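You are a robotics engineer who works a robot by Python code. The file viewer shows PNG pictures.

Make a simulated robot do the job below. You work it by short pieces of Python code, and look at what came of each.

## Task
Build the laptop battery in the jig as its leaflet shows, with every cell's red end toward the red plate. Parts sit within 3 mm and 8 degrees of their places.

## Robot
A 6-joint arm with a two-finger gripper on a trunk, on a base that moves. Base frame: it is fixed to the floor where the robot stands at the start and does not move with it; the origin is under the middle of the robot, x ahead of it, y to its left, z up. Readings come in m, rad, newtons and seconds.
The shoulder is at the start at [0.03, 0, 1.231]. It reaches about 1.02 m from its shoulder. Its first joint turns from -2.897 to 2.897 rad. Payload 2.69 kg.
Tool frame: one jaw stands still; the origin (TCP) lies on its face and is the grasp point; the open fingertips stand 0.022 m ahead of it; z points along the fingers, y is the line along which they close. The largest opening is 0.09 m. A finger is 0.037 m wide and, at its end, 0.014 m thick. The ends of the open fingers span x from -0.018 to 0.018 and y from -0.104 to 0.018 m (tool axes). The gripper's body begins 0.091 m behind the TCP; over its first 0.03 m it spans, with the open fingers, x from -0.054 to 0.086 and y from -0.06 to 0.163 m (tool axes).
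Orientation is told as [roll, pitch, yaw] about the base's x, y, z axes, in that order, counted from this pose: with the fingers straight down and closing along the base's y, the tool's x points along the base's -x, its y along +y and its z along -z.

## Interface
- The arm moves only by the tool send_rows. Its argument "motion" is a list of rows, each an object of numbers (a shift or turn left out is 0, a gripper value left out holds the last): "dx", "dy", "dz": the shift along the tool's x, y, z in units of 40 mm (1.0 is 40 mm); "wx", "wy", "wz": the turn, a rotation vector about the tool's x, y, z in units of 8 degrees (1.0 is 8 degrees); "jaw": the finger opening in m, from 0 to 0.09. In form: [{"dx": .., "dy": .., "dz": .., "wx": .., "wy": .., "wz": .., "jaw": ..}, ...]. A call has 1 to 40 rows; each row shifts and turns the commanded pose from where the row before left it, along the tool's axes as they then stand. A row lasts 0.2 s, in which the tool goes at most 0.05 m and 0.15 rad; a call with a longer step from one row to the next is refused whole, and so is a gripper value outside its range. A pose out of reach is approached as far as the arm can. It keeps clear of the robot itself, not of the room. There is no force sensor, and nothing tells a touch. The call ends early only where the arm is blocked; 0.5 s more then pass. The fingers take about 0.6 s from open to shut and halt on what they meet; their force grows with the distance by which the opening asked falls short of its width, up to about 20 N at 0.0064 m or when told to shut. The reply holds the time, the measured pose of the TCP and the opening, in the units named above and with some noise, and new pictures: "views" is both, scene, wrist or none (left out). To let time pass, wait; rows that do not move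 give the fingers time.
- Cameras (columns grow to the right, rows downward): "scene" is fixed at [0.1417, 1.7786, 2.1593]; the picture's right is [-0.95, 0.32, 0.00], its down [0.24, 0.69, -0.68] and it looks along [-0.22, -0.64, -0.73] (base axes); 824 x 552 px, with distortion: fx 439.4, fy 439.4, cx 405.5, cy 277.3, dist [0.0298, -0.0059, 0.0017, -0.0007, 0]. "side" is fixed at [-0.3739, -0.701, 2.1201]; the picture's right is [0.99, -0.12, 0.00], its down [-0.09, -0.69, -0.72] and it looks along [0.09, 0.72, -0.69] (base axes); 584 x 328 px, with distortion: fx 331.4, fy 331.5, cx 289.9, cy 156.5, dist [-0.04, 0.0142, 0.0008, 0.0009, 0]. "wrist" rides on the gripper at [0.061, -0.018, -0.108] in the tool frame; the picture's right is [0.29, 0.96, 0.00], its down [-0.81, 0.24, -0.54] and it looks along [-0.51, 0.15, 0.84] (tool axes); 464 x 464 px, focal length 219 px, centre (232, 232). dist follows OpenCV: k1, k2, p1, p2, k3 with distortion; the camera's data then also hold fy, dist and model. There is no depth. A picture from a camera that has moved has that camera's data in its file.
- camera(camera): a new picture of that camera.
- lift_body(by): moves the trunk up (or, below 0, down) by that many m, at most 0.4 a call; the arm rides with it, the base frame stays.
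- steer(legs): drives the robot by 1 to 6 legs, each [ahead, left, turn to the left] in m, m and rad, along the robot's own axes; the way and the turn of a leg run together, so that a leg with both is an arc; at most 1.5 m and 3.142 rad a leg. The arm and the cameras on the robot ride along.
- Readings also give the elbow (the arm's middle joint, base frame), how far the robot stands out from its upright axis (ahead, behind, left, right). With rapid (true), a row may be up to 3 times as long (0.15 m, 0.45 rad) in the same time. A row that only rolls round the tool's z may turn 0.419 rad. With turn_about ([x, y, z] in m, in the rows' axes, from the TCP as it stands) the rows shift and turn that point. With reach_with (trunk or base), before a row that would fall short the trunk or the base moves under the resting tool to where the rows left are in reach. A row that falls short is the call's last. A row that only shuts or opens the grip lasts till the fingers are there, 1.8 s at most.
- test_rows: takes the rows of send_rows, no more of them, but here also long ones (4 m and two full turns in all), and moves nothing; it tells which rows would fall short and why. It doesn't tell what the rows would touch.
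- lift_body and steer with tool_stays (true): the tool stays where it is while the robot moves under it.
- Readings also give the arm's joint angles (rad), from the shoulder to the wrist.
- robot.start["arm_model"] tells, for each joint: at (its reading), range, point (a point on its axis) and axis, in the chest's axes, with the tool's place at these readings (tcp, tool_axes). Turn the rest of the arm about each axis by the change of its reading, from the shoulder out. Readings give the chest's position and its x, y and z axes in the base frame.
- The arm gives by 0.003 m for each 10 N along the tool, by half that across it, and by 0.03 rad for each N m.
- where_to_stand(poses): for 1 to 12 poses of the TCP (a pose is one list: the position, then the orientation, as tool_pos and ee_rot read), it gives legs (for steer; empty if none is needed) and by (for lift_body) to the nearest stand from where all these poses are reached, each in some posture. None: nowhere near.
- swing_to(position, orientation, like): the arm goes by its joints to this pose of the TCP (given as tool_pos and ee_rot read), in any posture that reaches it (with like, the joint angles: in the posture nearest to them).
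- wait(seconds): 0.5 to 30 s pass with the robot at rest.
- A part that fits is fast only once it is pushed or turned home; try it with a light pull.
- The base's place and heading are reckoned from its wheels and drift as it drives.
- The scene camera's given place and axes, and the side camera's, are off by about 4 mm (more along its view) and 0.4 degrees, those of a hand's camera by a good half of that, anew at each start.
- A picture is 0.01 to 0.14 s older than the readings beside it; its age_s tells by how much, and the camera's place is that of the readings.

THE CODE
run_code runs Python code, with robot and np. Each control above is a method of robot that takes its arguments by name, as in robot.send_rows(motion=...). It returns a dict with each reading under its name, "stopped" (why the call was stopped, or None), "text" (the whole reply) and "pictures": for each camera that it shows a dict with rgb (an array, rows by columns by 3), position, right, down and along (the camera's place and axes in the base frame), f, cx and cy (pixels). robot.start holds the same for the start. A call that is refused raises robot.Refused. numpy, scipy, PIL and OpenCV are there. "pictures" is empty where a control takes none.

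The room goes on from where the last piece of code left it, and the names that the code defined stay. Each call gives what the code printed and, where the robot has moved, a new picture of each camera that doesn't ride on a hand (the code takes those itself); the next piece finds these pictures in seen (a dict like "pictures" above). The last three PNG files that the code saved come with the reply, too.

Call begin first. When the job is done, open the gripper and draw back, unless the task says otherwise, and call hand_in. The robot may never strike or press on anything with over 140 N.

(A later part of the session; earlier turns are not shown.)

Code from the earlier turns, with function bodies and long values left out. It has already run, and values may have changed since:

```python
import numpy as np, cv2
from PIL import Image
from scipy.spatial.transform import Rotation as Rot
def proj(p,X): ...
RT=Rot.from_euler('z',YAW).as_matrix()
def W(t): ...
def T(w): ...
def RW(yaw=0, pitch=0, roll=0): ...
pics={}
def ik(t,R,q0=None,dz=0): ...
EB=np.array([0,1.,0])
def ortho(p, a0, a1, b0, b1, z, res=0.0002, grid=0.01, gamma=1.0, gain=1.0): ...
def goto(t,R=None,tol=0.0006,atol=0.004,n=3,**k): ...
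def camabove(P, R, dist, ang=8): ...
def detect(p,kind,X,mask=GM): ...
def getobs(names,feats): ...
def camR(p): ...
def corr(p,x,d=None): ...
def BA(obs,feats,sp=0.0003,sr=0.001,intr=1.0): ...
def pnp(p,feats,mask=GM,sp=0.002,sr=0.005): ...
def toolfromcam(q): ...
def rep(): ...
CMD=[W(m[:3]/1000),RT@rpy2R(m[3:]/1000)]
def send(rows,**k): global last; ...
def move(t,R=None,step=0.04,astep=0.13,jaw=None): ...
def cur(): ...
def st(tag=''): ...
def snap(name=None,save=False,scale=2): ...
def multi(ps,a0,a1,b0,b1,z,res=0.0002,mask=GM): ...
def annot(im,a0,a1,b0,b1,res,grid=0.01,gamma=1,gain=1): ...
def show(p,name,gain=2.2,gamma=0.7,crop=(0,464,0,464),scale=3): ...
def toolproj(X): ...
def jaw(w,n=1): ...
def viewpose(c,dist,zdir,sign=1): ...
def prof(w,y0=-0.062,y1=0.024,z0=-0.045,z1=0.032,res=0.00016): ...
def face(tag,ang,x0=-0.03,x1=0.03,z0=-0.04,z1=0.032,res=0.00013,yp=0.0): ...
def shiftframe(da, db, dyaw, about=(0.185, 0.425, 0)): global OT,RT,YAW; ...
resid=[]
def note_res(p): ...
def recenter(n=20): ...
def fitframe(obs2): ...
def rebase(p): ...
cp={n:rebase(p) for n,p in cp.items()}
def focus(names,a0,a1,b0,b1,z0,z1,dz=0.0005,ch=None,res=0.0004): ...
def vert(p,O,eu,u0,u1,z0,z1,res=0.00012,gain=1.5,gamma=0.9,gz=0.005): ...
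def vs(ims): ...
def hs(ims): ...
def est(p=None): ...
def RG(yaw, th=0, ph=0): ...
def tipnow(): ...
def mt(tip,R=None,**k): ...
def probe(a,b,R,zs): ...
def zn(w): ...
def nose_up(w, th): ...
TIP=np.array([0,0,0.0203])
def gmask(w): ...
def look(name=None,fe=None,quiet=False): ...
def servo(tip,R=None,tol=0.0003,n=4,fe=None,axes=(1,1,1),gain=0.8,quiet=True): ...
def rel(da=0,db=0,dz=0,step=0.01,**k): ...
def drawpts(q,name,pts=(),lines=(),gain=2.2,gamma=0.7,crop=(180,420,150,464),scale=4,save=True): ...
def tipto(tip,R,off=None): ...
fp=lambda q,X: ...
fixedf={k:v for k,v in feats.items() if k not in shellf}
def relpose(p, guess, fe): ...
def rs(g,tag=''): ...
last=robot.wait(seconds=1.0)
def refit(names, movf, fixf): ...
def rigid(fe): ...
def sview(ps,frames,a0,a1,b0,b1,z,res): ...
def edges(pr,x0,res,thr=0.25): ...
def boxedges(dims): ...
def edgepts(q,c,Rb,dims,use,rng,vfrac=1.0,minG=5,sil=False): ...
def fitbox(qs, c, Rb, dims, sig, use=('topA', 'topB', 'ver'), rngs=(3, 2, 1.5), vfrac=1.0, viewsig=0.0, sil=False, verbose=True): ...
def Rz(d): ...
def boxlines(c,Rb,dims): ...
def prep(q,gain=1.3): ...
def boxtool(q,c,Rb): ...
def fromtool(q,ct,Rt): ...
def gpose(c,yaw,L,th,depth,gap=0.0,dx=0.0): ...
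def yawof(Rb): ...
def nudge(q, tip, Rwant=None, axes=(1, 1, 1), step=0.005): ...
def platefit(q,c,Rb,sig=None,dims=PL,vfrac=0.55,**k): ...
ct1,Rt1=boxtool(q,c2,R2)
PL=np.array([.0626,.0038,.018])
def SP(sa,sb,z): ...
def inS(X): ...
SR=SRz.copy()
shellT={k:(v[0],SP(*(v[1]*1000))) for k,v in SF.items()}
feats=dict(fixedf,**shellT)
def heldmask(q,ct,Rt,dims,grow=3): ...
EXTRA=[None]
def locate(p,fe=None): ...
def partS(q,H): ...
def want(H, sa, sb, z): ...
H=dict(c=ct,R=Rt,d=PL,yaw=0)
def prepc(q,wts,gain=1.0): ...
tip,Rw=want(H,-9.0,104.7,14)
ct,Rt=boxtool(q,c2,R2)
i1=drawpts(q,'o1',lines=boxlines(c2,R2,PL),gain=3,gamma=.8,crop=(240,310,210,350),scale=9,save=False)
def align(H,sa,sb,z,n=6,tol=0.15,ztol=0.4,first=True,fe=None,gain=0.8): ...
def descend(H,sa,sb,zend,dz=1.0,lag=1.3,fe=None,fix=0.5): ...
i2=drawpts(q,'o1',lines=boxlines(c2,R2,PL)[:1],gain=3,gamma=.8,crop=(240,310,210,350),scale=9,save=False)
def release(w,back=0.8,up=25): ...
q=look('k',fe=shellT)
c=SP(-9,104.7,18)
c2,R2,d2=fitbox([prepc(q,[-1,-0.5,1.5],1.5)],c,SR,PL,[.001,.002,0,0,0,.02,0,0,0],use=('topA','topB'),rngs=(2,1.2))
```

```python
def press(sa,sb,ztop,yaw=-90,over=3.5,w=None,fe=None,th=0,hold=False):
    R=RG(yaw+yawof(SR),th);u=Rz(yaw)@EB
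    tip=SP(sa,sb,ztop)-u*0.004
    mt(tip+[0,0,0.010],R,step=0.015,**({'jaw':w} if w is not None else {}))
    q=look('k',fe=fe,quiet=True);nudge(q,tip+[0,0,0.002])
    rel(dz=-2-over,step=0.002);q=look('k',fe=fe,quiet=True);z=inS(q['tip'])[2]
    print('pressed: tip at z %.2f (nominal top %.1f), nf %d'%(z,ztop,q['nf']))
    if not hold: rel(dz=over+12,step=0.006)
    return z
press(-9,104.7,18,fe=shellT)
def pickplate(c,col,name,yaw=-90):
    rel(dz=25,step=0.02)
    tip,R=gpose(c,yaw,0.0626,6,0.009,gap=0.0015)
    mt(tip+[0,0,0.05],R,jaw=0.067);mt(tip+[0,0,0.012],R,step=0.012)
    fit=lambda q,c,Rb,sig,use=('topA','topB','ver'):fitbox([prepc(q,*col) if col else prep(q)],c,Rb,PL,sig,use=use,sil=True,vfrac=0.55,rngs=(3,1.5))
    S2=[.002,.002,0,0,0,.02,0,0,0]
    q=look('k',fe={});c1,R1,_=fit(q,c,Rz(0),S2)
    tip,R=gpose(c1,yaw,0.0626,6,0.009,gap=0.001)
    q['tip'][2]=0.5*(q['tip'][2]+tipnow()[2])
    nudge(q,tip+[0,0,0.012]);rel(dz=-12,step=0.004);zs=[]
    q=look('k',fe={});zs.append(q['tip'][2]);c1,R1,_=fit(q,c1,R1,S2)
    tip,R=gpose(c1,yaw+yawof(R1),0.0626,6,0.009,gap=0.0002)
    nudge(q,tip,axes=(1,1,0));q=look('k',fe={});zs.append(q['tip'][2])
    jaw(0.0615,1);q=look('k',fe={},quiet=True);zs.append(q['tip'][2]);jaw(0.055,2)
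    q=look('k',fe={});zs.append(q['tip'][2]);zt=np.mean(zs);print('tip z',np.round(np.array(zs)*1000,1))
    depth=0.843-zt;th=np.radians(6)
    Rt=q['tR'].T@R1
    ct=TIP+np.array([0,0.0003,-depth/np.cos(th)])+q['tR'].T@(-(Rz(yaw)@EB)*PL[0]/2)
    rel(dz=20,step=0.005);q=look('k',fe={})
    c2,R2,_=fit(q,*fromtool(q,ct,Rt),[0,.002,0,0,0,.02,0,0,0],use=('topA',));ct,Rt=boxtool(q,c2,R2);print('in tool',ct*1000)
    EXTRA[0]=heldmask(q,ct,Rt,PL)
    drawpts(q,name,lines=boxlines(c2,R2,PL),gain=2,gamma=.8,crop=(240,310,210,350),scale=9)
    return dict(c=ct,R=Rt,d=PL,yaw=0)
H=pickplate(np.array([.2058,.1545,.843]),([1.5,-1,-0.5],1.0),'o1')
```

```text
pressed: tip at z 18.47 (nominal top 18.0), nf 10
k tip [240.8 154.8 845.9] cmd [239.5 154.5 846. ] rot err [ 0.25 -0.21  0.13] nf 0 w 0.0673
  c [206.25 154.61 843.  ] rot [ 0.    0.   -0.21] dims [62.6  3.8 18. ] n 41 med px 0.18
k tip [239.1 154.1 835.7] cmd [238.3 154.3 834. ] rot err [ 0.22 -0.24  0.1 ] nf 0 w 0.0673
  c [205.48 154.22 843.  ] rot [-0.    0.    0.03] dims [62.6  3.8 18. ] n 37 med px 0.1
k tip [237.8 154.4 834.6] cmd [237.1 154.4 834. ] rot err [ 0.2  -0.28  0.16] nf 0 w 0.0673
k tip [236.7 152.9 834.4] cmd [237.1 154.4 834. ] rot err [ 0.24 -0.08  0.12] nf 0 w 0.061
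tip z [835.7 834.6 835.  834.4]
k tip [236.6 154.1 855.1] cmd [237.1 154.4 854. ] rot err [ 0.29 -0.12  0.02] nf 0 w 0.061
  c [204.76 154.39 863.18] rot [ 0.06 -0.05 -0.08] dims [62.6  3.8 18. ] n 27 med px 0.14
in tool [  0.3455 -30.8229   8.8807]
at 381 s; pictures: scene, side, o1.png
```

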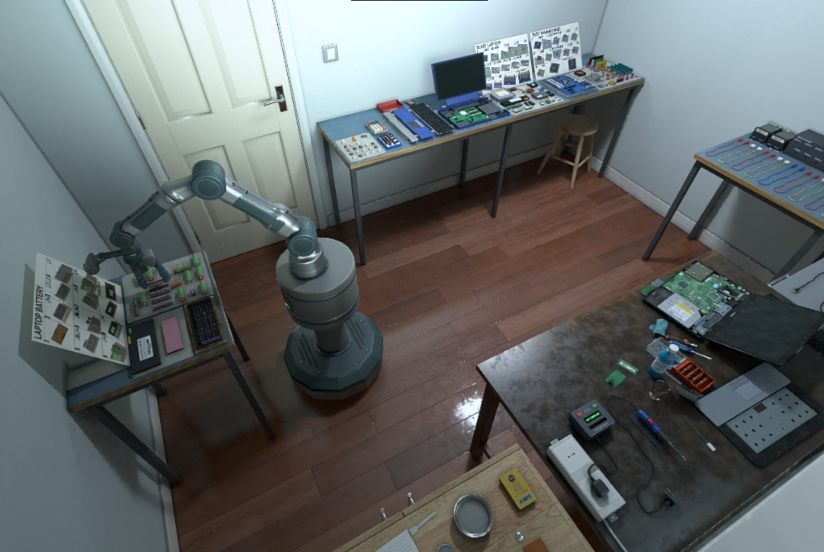

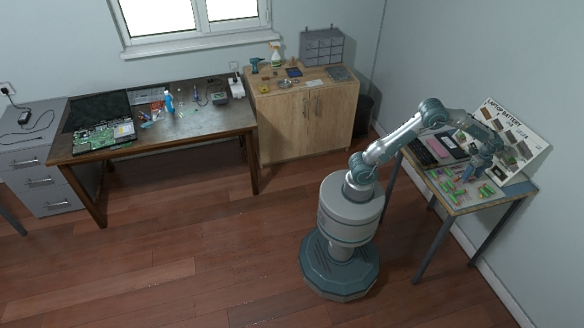

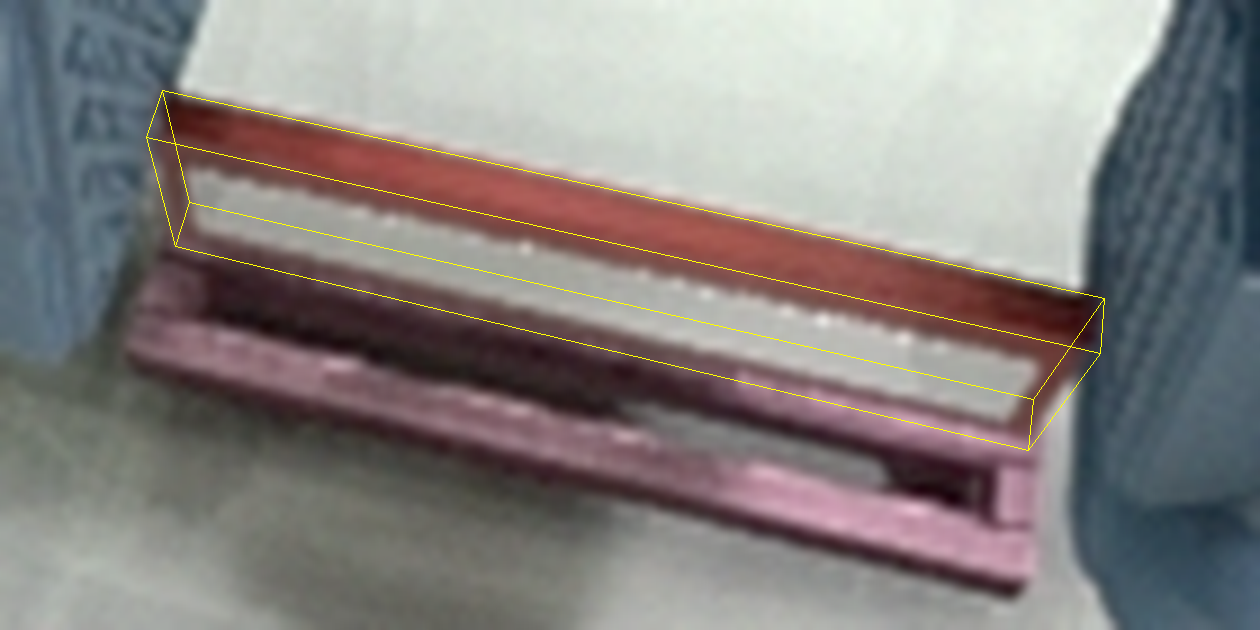

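```python
q=cp['k'];c2,R2,_=fitbox([prep(q)],*fromtool(q,H['c'],H['R']),PL,[0,.002,0,0,0,.02,0,0,0],use=('topA',),sil=True,rngs=(1.5,1.2));H['c'],H['R']=boxtool(q,c2,R2);print(H['c']*1000)
def carry(H,sa,sb,z,zsafe=45):
    rel(dz=15,step=0.015)
    tip,Rw=want(H,sa,sb,zsafe);mt(tip,Rw,step=0.025)
    tip,Rw=want(H,sa,sb,z+4);mt(tip,Rw,step=0.012)
carry(H,-9,-105.2,11)
q=align(H,-9.0,-105.2,11,fe=shellT)
i1=drawpts(q,'o1',gain=3,gamma=.8,crop=(240,330,210,350),scale=8,save=False)
q,ok=descend(H,-9.0,-105.2,4.0,fe=shellT)
i2=drawpts(q,'o1',gain=3,gamma=.8,crop=(240,330,210,350),scale=8,save=False)
Image.fromarray(vs([i1,i2])).save('o1.png')
```

```text
c [204.76 154.21 863.18] rot [ 0.06 -0.05 -0.1 ] dims [62.6  3.8 18. ] n 27 med px 0.04
[  0.1708 -30.8218   8.88  ]
aligned [  -9.02 -104.58   11.59] rot [-0.18  0.05  0.1 ] nf 8 rms 0.31 tries 6
  want z 10.7 [  -9.44 -104.76   10.31] rot [-0.2  0.1  0.1] nf 8 w 0.061
  want z 9.7 [  -8.89 -105.11    9.97] rot [-0.2  0.1  0.2] nf 8 w 0.061
  want z 8.7 [  -8.7  -105.6     8.51] rot [-0.1  0.1  0.1] nf 8 w 0.061
  want z 7.7 [  -8.76 -105.21    7.62] rot [-0.1  0.1  0.1] nf 7 w 0.061
  want z 6.7 [  -8.94 -104.89    6.7 ] rot [-0.2 -0.   0.1] nf 8 w 0.061
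  want z 5.7 [  -9.18 -105.03    6.08] rot [-0.2 -0.   0.1] nf 7 w 0.061
  want z 4.7 [  -9.24 -104.93    4.95] rot [-0.2  0.1  0.2] nf 7 w 0.061
  want z 4.0 [  -9.58 -105.06    3.69] rot [-0.1 -0.1  0.2] nf 7 w 0.061
at 392 s; pictures: scene, side, o1.png
```

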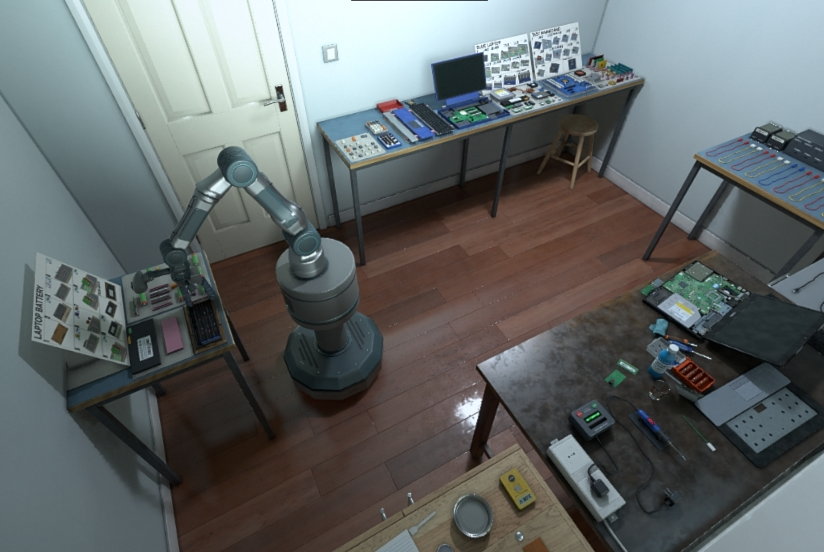

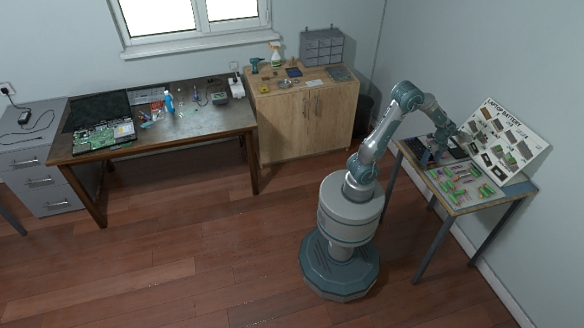

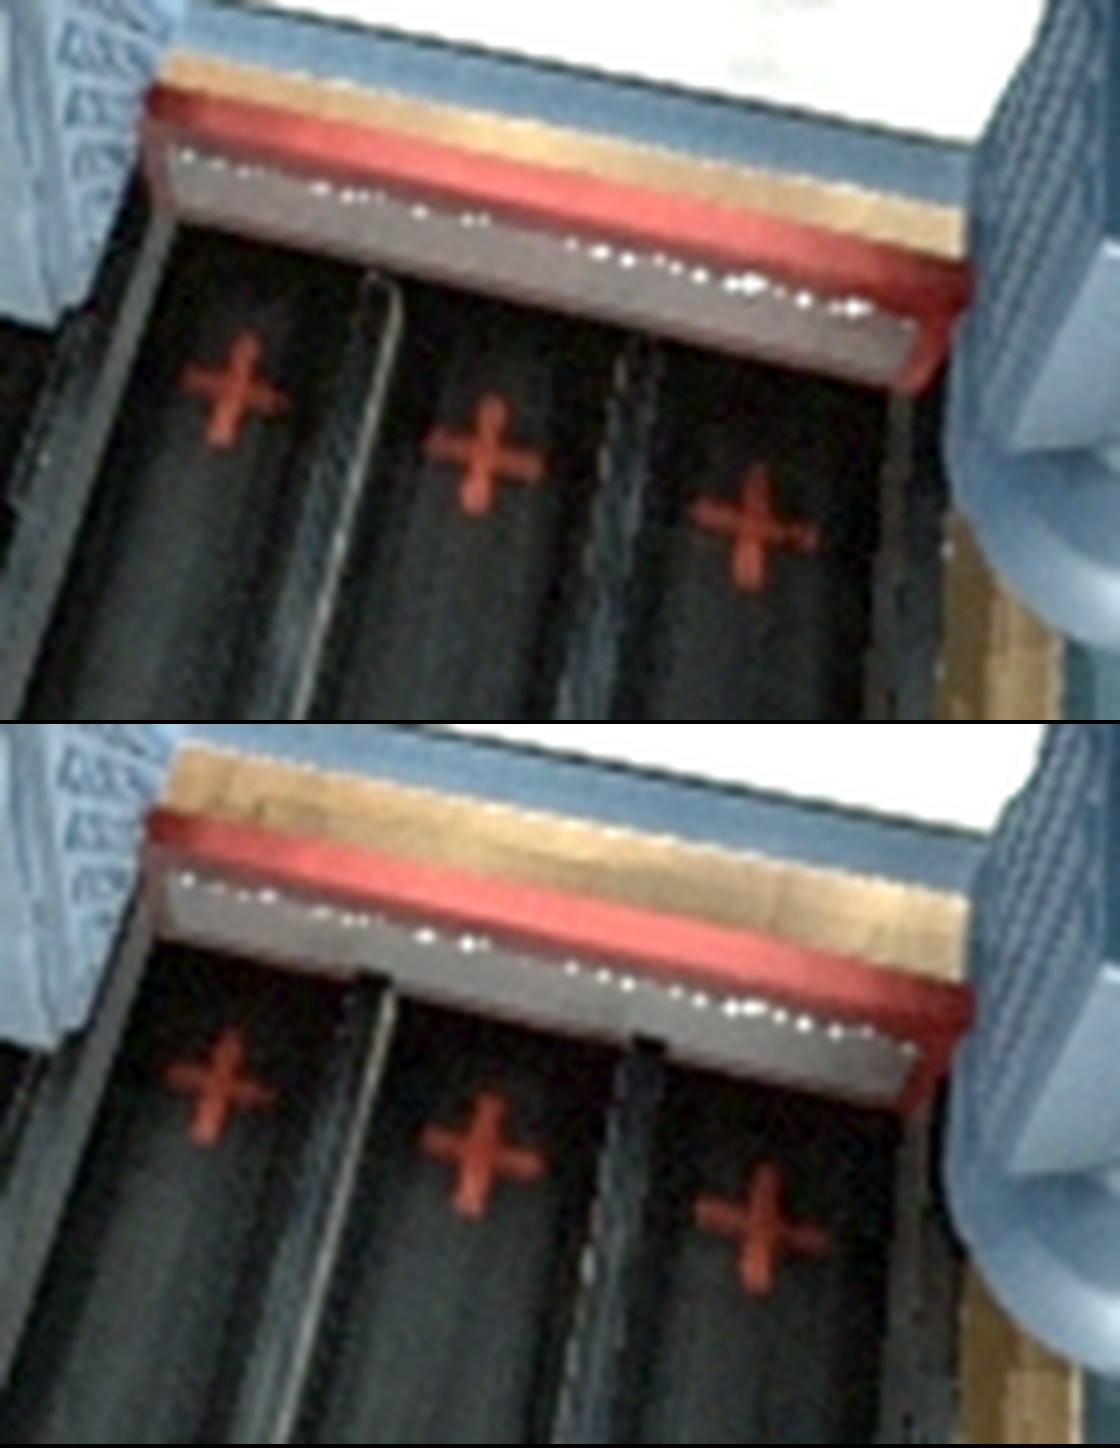

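```python
rel(0.4,0,0)
q,ok=descend(H,-9.0,-105.2,1.2,fe=shellT,dz=1.5)
release(0.067)
press(-9,-105.2,18,fe=shellT)
H=pickplate(np.array([.2054,.2263,.843]),None,'o1')
```

```text
want z 1.9 [  -9.14 -105.14    2.25] rot [-0.1  0.   0.2] nf 5 w 0.061
  want z 1.2 [  -9.51 -105.28    2.97] rot [-0.1  0.   0. ] nf 5 w 0.061
  lagging
pressed: tip at z 18.49 (nominal top 18.0), nf 7
k tip [238.8 225.2 846.8] cmd [239.1 226.3 846. ] rot err [-0.1   0.04 -0.29] nf 0 w 0.0667
  c [204.73 225.77 843.  ] rot [0.   0.   0.04] dims [62.6  3.8 18. ] n 41 med px 0.16
k tip [238.3 227.3 834. ] cmd [238.3 226.9 833.6] rot err [-0.04  0.11 -0.33] nf 0 w 0.0667
  c [204.75 226.66 843.  ] rot [0.   0.   0.15] dims [62.6  3.8 18. ] n 36 med px 0.07
k tip [236.5 226.1 834.8] cmd [237.2 226.4 833.6] rot err [-0.06  0.06 -0.4 ] nf 0 w 0.0667
k tip [236.3 226.1 835.1] cmd [237.2 226.4 833.6] rot err [-0.14 -0.04 -0.41] nf 0 w 0.0614
tip z [834.  834.8 835.  835.1]
k tip [235.6 227.  855.5] cmd [237.2 226.4 853.6] rot err [-0.14 -0.14 -0.34] nf 0 w 0.0614
  c [203.69 227.11 863.75] rot [ 0.   -0.09 -0.05] dims [62.6  3.8 18. ] n 28 med px 0.06
in tool [ -0.1522 -30.826    8.669 ]
at 409 s; pictures: scene, side, o1.png
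```

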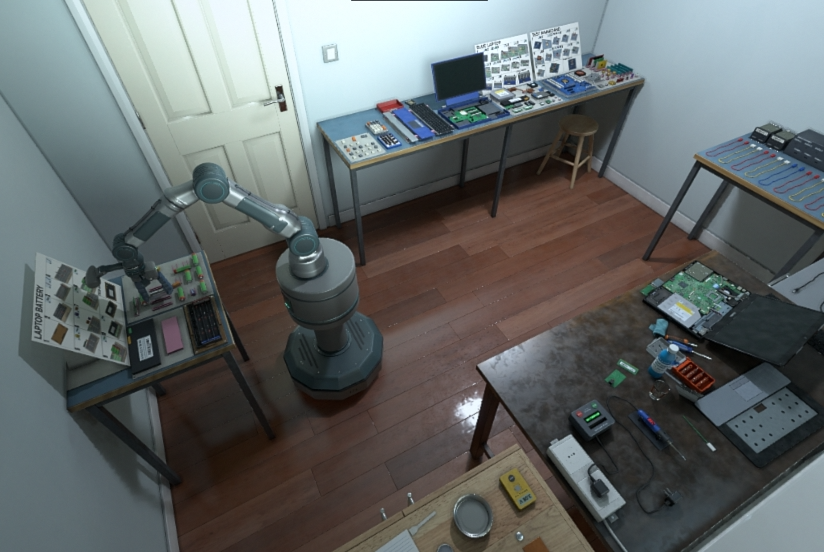

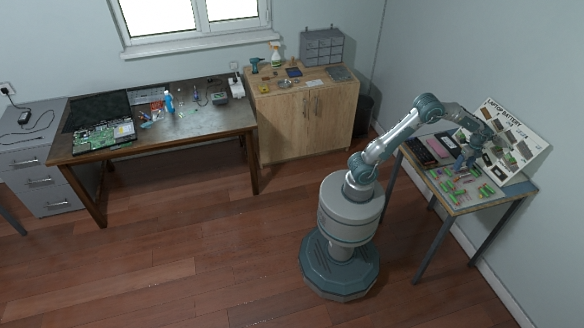

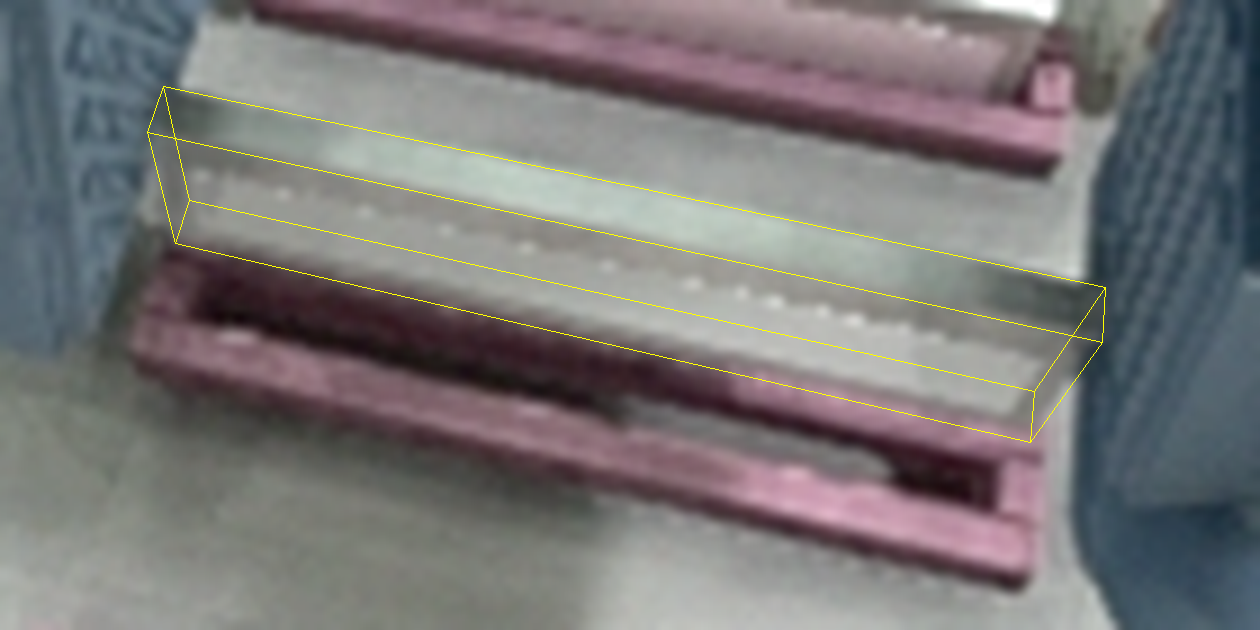

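```python
def putplate(H,sb,name):
    carry(H,-9,sb,11)
    q=align(H,-9.0,sb,10.5,fe=shellT,n=4,tol=0.2)
    q,ok=descend(H,-9.0,sb,4.0,fe=shellT)
    drawpts(q,name,gain=2.5,gamma=.8,crop=(240,330,210,350),scale=7)
    if not ok: return False
    q,ok=descend(H,-9.0,sb,1.8,fe=shellT,dz=1.5)
    release(0.067);press(-9,sb,18,fe=shellT);return True
print(putplate(H,34.8,'o1'))
move(camabove([0.17,0.19,0.83],RG(-90),0.17)+[0,0,0.0],RG(-90));q=look('k',fe={})
drawpts(q,'o2',gain=1.5,gamma=.9,crop=(200,464,100,464),scale=3);
```

```text
aligned [-8.44 34.59 10.6 ] rot [ 0.18 -0.28  0.06] nf 11 rms 0.17 tries 4
  want z 9.6 [-8.92 34.9   9.13] rot [ 0.1 -0.4  0.1] nf 11 w 0.0614
  want z 8.6 [-8.58 34.7   8.69] rot [ 0.1 -0.3  0.1] nf 11 w 0.0614
  want z 7.6 [-8.88 34.96  7.38] rot [ 0.2 -0.4  0.1] nf 11 w 0.0614
  want z 6.6 [-8.62 34.78  6.91] rot [ 0.2 -0.3  0.1] nf 11 w 0.0614
  want z 5.6 [-8.6  34.94  5.09] rot [ 0.2 -0.2  0.1] nf 11 w 0.0614
  want z 4.6 [-8.89 34.44  4.31] rot [ 0.3 -0.3  0. ] nf 11 w 0.0614
  want z 4.0 [-9.18 34.66  4.11] rot [ 0.2 -0.3  0. ] nf 11 w 0.0614
  want z 2.6 [-8.84 34.56  2.35] rot [ 0.1 -0.3  0. ] nf 11 w 0.0614
  want z 1.8 [-9.24 34.84  1.26] rot [ 0.2 -0.2  0. ] nf 11 w 0.0614
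pressed: tip at z 18.83 (nominal top 18.0), nf 7
True
k tip [188.8 150.6 871.1] cmd [188.  152.7 870. ] rot err [0.16 0.26 0.05] nf 0 w 0.0674
at 429 s; pictures: scene, side, o1.png, o2.png
```

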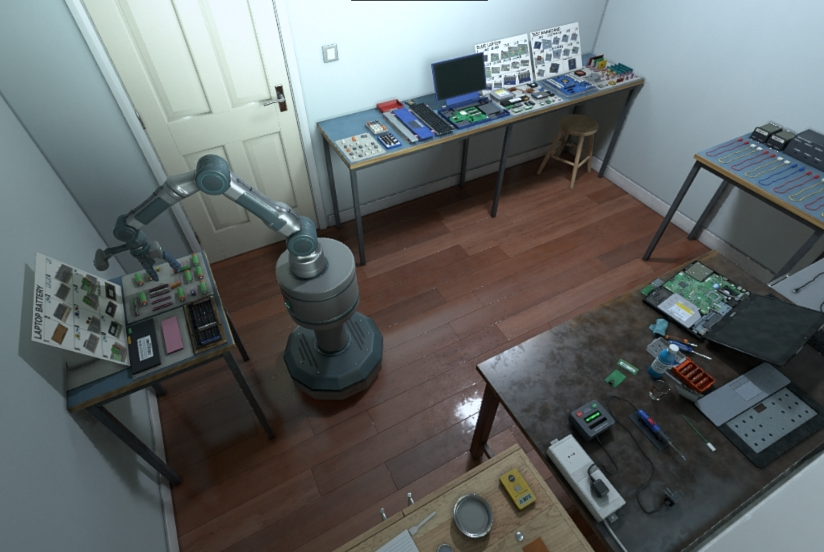

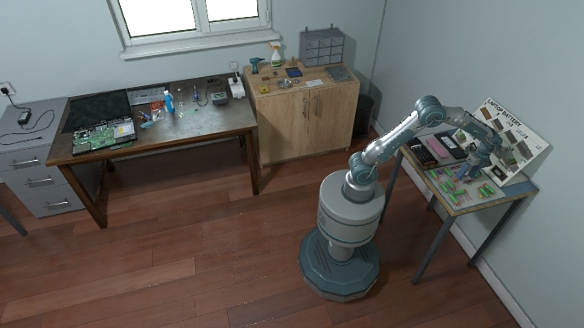

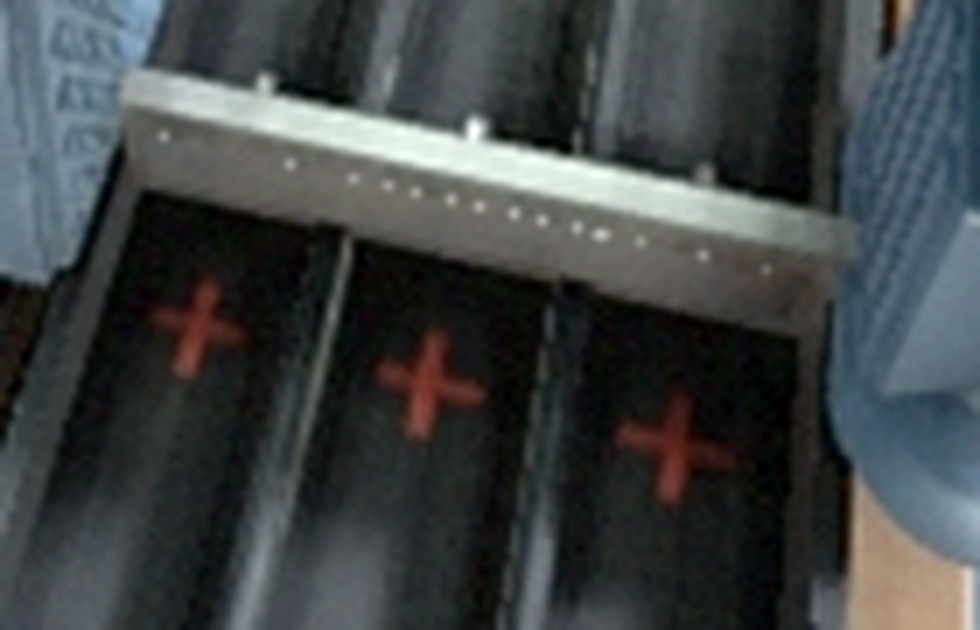

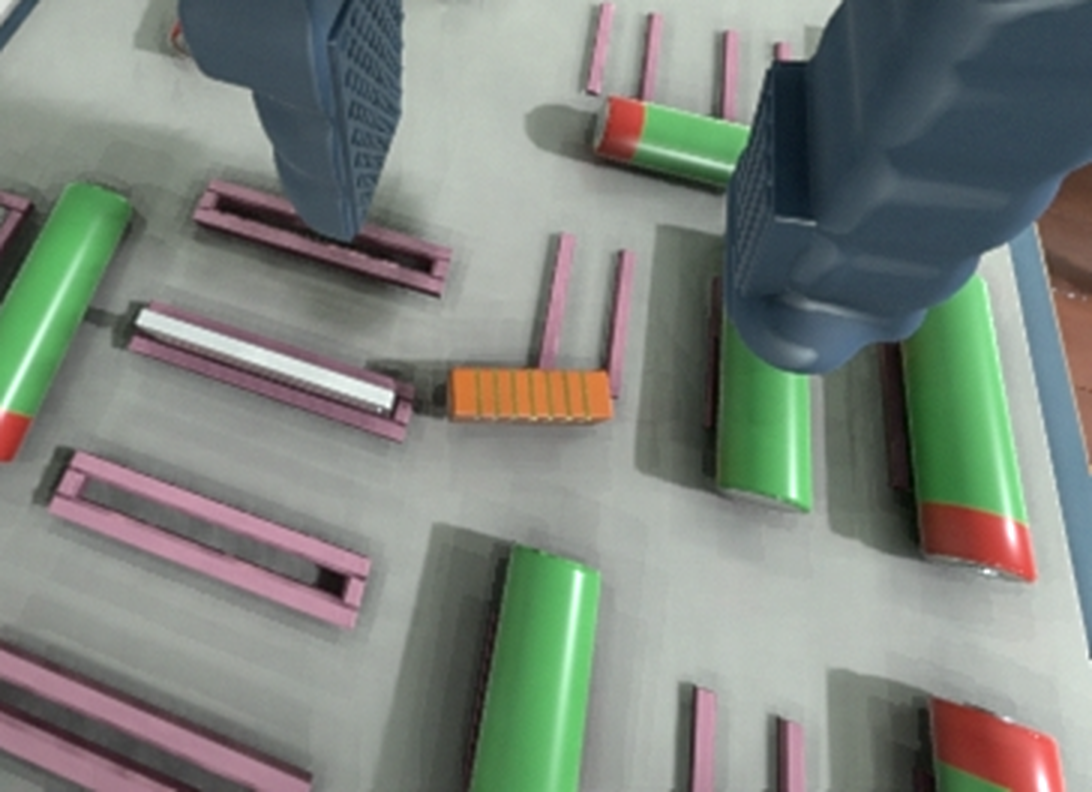

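```python
def pick(c,Rb,dims,yaw,th,depth,wopen,wtouch,name,col=None,gap0=0.0012,gap1=0.0002,vfrac=0.55,use=('topA','topB','ver'),sil=True,lift=20,dx=0.0,crop=(240,310,210,350),go=True,zlift=0.05):
    # grip a box by its ends; yaw is the tool's, Rb the box's axes (x along its length)
    L=dims[0];dyaw=yaw-yawof(Rb);ztop=c[2]
    tip,R=gpose(c,yaw,L,th,depth,gap0,dx)
    if tipnow()[2]<ztop+zlift-0.005: rel(dz=(ztop+zlift-tipnow()[2])*1000,step=0.02)
    mt(tip+[0,0,zlift+depth],R,jaw=wopen);mt(tip+[0,0,depth+0.004],R,step=0.012)
    fit=lambda q,c,Rb,sig,use=use:fitbox([prepc(q,*col) if col else prep(q)],c,Rb,dims,sig,use=use,sil=sil,vfrac=vfrac,rngs=(3,1.5))
    S2=[.002,.002,0,0,0,.02,0,0,0]
    q=look('k',fe={});c1,R1,_=fit(q,c,Rb,S2)
    tip,R=gpose(c1,dyaw+yawof(R1),L,th,depth,gap0,dx)
    q['tip'][2]=0.7*q['tip'][2]+0.3*tipnow()[2]
    nudge(q,tip+[0,0,depth+0.004],R);rel(dz=-(depth*1000+4),step=0.003);zs=[]
    q=look('k',fe={});zs.append(q['tip'][2]);c1,R1,_=fit(q,c1,R1,S2)
    tip,R=gpose(c1,dyaw+yawof(R1),L,th,depth,gap1,dx)
    nudge(q,tip,axes=(1,1,0));q=look('k',fe={});zs.append(q['tip'][2])
    i1=drawpts(q,name,lines=boxlines(c1,R1,dims),gain=1.7,gamma=.8,crop=crop,scale=7,save=False)
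    jaw(wtouch,1);q=look('k',fe={},quiet=True);zs.append(q['tip'][2]);jaw(max(0,wtouch-0.0065),2)
    q=look('k',fe={});zs.append(q['tip'][2]);zt=np.mean(zs);print('tip z',np.round(np.array(zs)*1000,1))
    Rt=q['tR'].T@R1
    ct=TIP+np.array([-dx,0.0003,-(ztop-zt)/np.cos(np.radians(th))])+q['tR'].T@(-(Rz(dyaw+yawof(R1))@EB)*L/2)
    rel(dz=lift,step=0.005);q=look('k',fe={})
    c2,R2,_=fitbox([prep(q)],*fromtool(q,ct,Rt),dims,[0.002*abs(q['tR'][0,0]),0.002*abs(q['tR'][1,0]),0,0,0,.02,0,0,0],use=('topA',),sil=True,rngs=(3,1.5));ct,Rt=boxtool(q,c2,R2);print('in tool',ct*1000)
    EXTRA[0]=heldmask(q,ct,Rt,dims)
    i2=drawpts(q,name,lines=boxlines(c2,R2,dims),gain=1.7,gamma=.8,crop=crop,scale=7,save=False)
    Image.fromarray(vs([i1,i2])).save(name+'.png')
    return dict(c=ct,R=Rt,d=np.array(dims),yaw=0)
move([0.17,0.19,0.93],RG(0))
H=pick(np.array([.2056,.1903,.843]),Rz(0),PL,90,11,0.0035,0.0655,0.060,'o1',gap0=0.0008,crop=(235,320,200,360))
```

```text
k tip [173.  190.1 849. ] cmd [172.8 190.3 847. ] rot err [-0.25 -0.02 -0.08] nf 0 w 0.0649
  c [206.5  190.84 843.  ] rot [0.   0.   0.21] dims [62.6  3.8 18. ] n 42 med px 0.11
k tip [172.9 190.5 839.9] cmd [173.5 190.9 838.1] rot err [-0.05 -0.3   0.07] nf 0 w 0.0649
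  c [206.09 190.36 843.  ] rot [-0.    0.    0.13] dims [62.6  3.8 18. ] n 35 med px 0.08
k tip [173.8 190.4 840.5] cmd [174.6 190.7 838.1] rot err [-0.06 -0.19  0.13] nf 0 w 0.0649
k tip [174.  190.5 840.2] cmd [174.6 190.7 838.1] rot err [-0.   -0.12  0.12] nf 0 w 0.0603
tip z [839.9 840.5 840.1 840.2]
k tip [173.5 190.5 860. ] cmd [174.6 190.7 858.1] rot err [ 0.12 -0.07  0.02] nf 0 w 0.0603
  c [205.06 190.41 862.85] rot [0.12 0.05 0.02] dims [62.6  3.8 18. ] n 26 med px 0.1
in tool [  0.2829 -30.4366  11.514 ]
at 442 s; pictures: scene, side, o1.png
```

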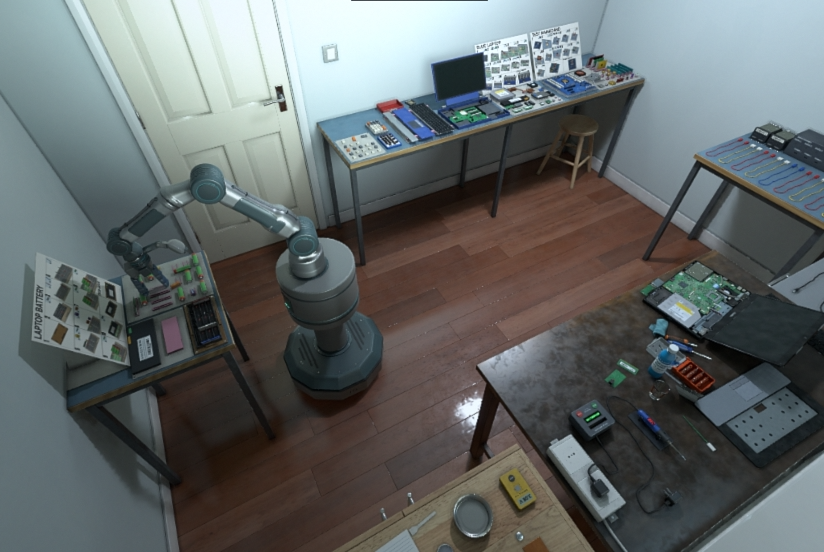

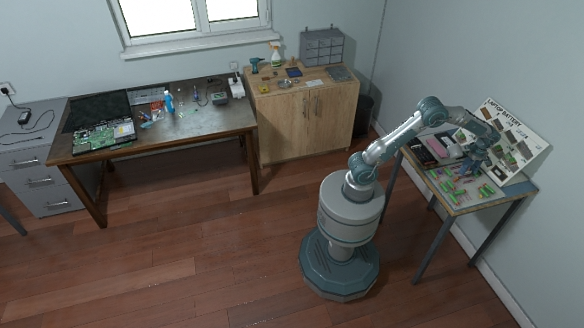

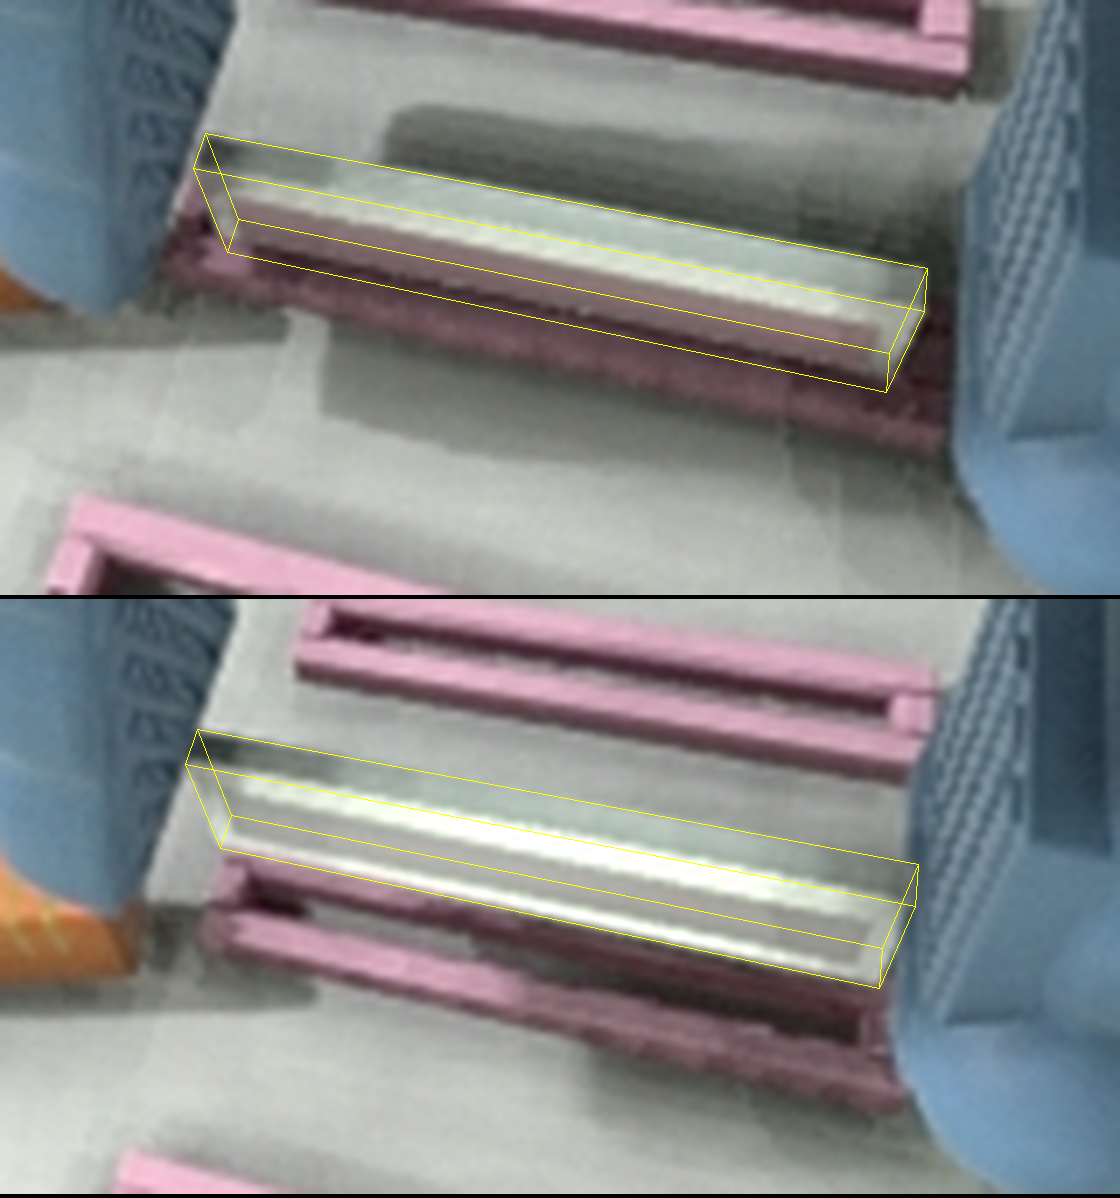

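```python
def putplate(H,sb,name,yaw=-90):
    carry(H,-9,sb,11)
    q=align(H,-9.0,sb,10.5,fe=shellT,n=4,tol=0.2)
    q,ok=descend(H,-9.0,sb,4.0,fe=shellT)
    drawpts(q,name,gain=2.5,gamma=.8,crop=(240,330,210,350),scale=7)
    if not ok: return False
    q,ok=descend(H,-9.0,sb,1.8,fe=shellT,dz=1.5)
    release(0.066);press(-9,sb,18,fe=shellT,yaw=yaw);return True
print(putplate(H,-35.3,'o1',90))
```

```text
aligned [ -8.87 -35.47  10.64] rot [ 0.38  0.19 -0.02] nf 10 rms 0.25 tries 1
  want z 9.6 [ -8.14 -34.85   9.61] rot [ 0.4  0.1 -0. ] nf 10 w 0.0603
  want z 8.6 [ -8.5  -34.87   9.54] rot [ 0.4  0.1 -0. ] nf 10 w 0.0603
  want z 7.6 [ -9.06 -34.91   8.16] rot [ 0.4  0.2 -0. ] nf 11 w 0.0603
  want z 6.6 [ -8.81 -35.41   6.97] rot [ 0.5  0.2 -0. ] nf 11 w 0.0603
  want z 5.6 [ -8.6  -35.74   6.01] rot [ 0.4  0.2 -0. ] nf 11 w 0.0603
  want z 4.6 [ -9.07 -35.73   4.64] rot [ 0.4  0.1 -0. ] nf 10 w 0.0603
  want z 4.0 [ -9.12 -35.74   4.69] rot [ 0.4  0.1 -0. ] nf 10 w 0.0603
  want z 3.2 [ -9.37 -35.71   3.04] rot [0.4 0.1 0.1] nf 9 w 0.0603
  want z 1.8 [ -8.82 -35.36   1.5 ] rot [0.4 0.1 0.1] nf 9 w 0.0603
pressed: tip at z 18.61 (nominal top 18.0), nf 6
True
at 459 s; pictures: scene, side, o1.png
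```

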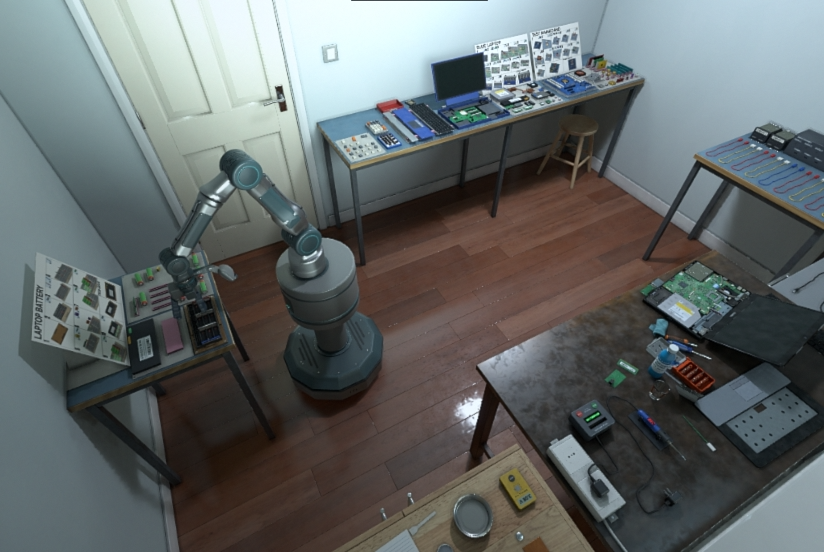

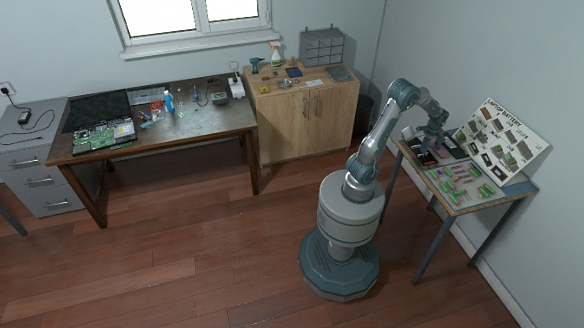

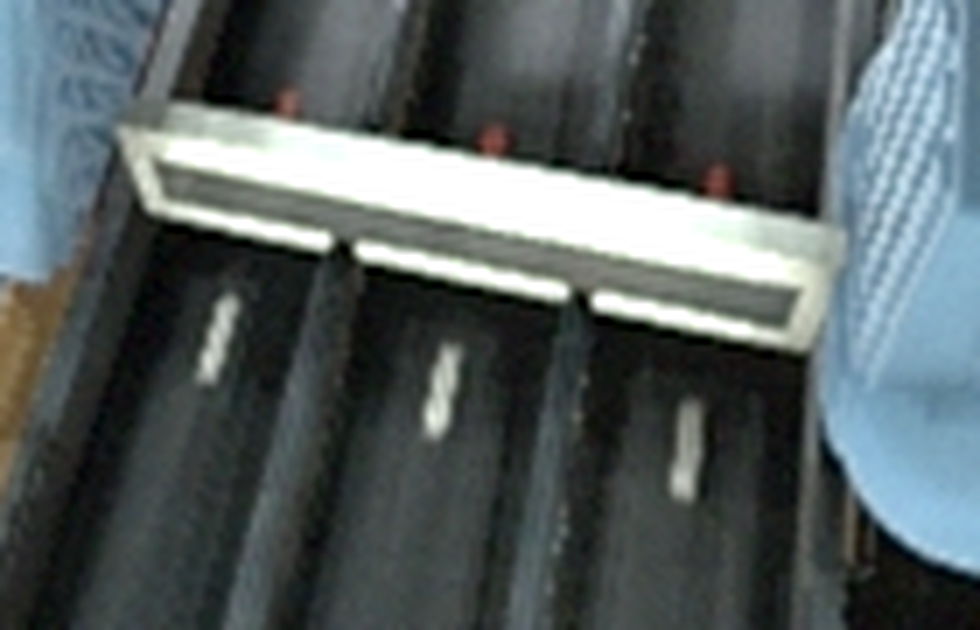

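```python
rel(dz=30,step=0.02)
tip,R=gpose(SP(33.3,-2.25,18),180+yawof(SR),0.016,20,0.009,0,0.008);print('place',ik(tipto(tip,R),R,q0=[-.3,.4,0,1.9,0,.8,-2.8]))
tip,R=gpose([.193,.048,.8395],-22.6,0.016,20,0.009,0,0.008);print('pick',ik(tipto(tip,R),R,q0=[.3,.4,0,1.9,0,.8,0]))
yv=[]
for i,(yaw,pit,ang,d) in enumerate([(80,-15,22,0.16),(20,0,5,0.16),(-25,-15,22,0.16),(-100,-15,22,0.16)]):
    R=RW(yaw,pit);t=camabove([.193,.048,.835],R,d+0.02,ang)+Rz(yaw)@[0,0.015,0];move(t+[0,0,0.0] if i else t+[0,0,0.03],R)
    if not i: move(t,R)
    n='y%d'%i;look(n,fe={},quiet=True);yv.append(n);print(n,(tipnow()*1000).round())
qs=[prep(cp[n]) for n in yv]
cy,Ry,dy=fitbox(qs,[.193,.048,.8395],Rz(67.4),[.0155,.0075,.0145],[.002,.002,.002,.002,.002,.05,.001,.001,.001],use=('topA','topB','ver','botA','botB'),viewsig=0.0004,sil=True)
ims=[]
for q in qs:
    u,v=(464-proj(q,W(cy-[0,0,.007]))).astype(int)
    ims.append(drawpts(q,'',lines=boxlines(cy,Ry,dy),gain=1.5,gamma=.9,crop=(v-25,v+25,u-25,u+25),scale=7,save=False))
Image.fromarray(hs(ims)).save('o1.png')
```

```text
place (array([-0.41,  0.5 ,  0.  ,  1.78, -0.37,  1.04, -2.51]), 0.0)
pick (array([ 0.52,  0.67,  0.  ,  1.51,  0.4 ,  1.05, -0.35]), 0.0)
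y0 [158.  38. 871.]
y1 [224.  95. 886.]
y2 [192.  85. 871.]
y3 [228.  58. 871.]
  c [192.73  47.61 838.98] rot [-0.03 -0.01 68.37] dims [15.34  7.48 14.21] n 84 med px 0.17
at 470 s; pictures: scene, side, o1.png
```

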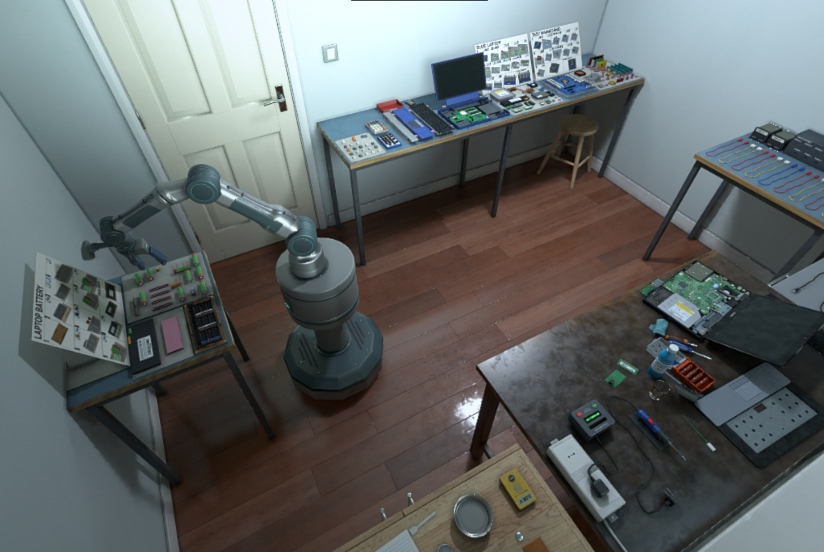

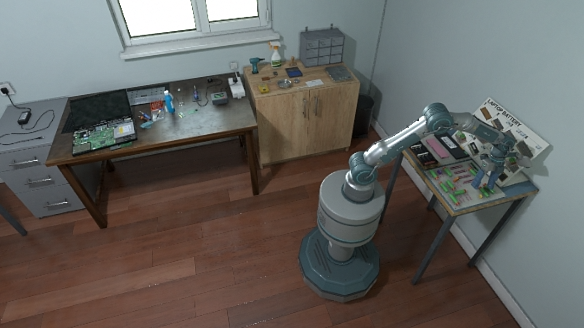

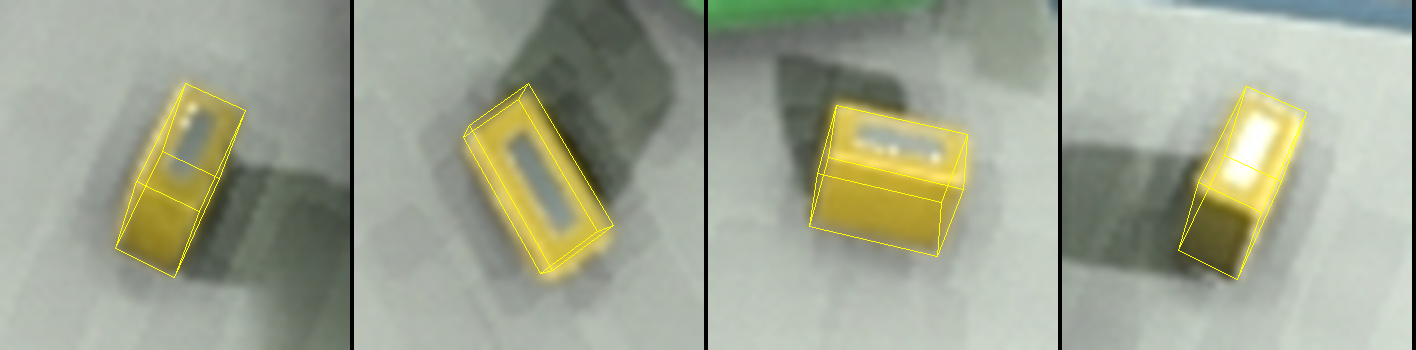

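```python
resid.clear()
for n in yv: note_res(pics[n])
recenter()
YD=np.array([.0157,.0077,.014])
move([0.2,0.08,0.92],RG(-40,10))
H=pick(np.array([.1927,.0477,.839]),Rz(68.3),YD,-21.7,21,0.0083,0.019,0.0135,'o1',gap0=0.001,gap1=0.0002,vfrac=1.0,use=('topA','topB','ver','botA'),dx=0.008,crop=(215,290,205,290))
```

```text
recenter [-0.72 -0.03  1.78  1.62 -4.07 -1.26] sd [0.28 0.87 0.48 2.   2.   2.26]
k tip [190.5  62.9 844.6] cmd [189.7  61.8 843. ] rot err [ 0.3  -0.05 -0.14] nf 0 w 0.0193
  c [193.29  48.04 839.  ] rot [ 0.   0.  68.3] dims [15.7  7.7 14. ] n 18 med px 0.14
k tip [190.5  60.7 829.8] cmd [189.5  61.2 829.6] rot err [ 0.38 -0.09 -0.37] nf 0 w 0.0193
  c [192.58  46.97 839.  ] rot [-0.    0.   67.52] dims [15.7  7.7 14. ] n 21 med px 0.13
k tip [189.3  61.3 829.8] cmd [188.5  60.9 829.6] rot err [ 0.42 -0.09 -0.26] nf 0 w 0.0193
k tip [188.9  59.3 830.6] cmd [188.5  60.9 829.6] rot err [-0.01 -0.32  0.02] nf 0 w 0.0143
tip z [829.8 829.8 830.7 830.6]
k tip [188.4  60.4 850.7] cmd [188.5  60.9 849.6] rot err [ 0.06 -0.25 -0.01] nf 0 w 0.0143
  c [191.61  47.32 859.69] rot [ 0.1  -0.04 67.94] dims [15.7  7.7 14. ] n 5 med px 0.28
in tool [-7.8071 -7.0547  8.0832]
at 480 s; pictures: scene, side, o1.png
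```

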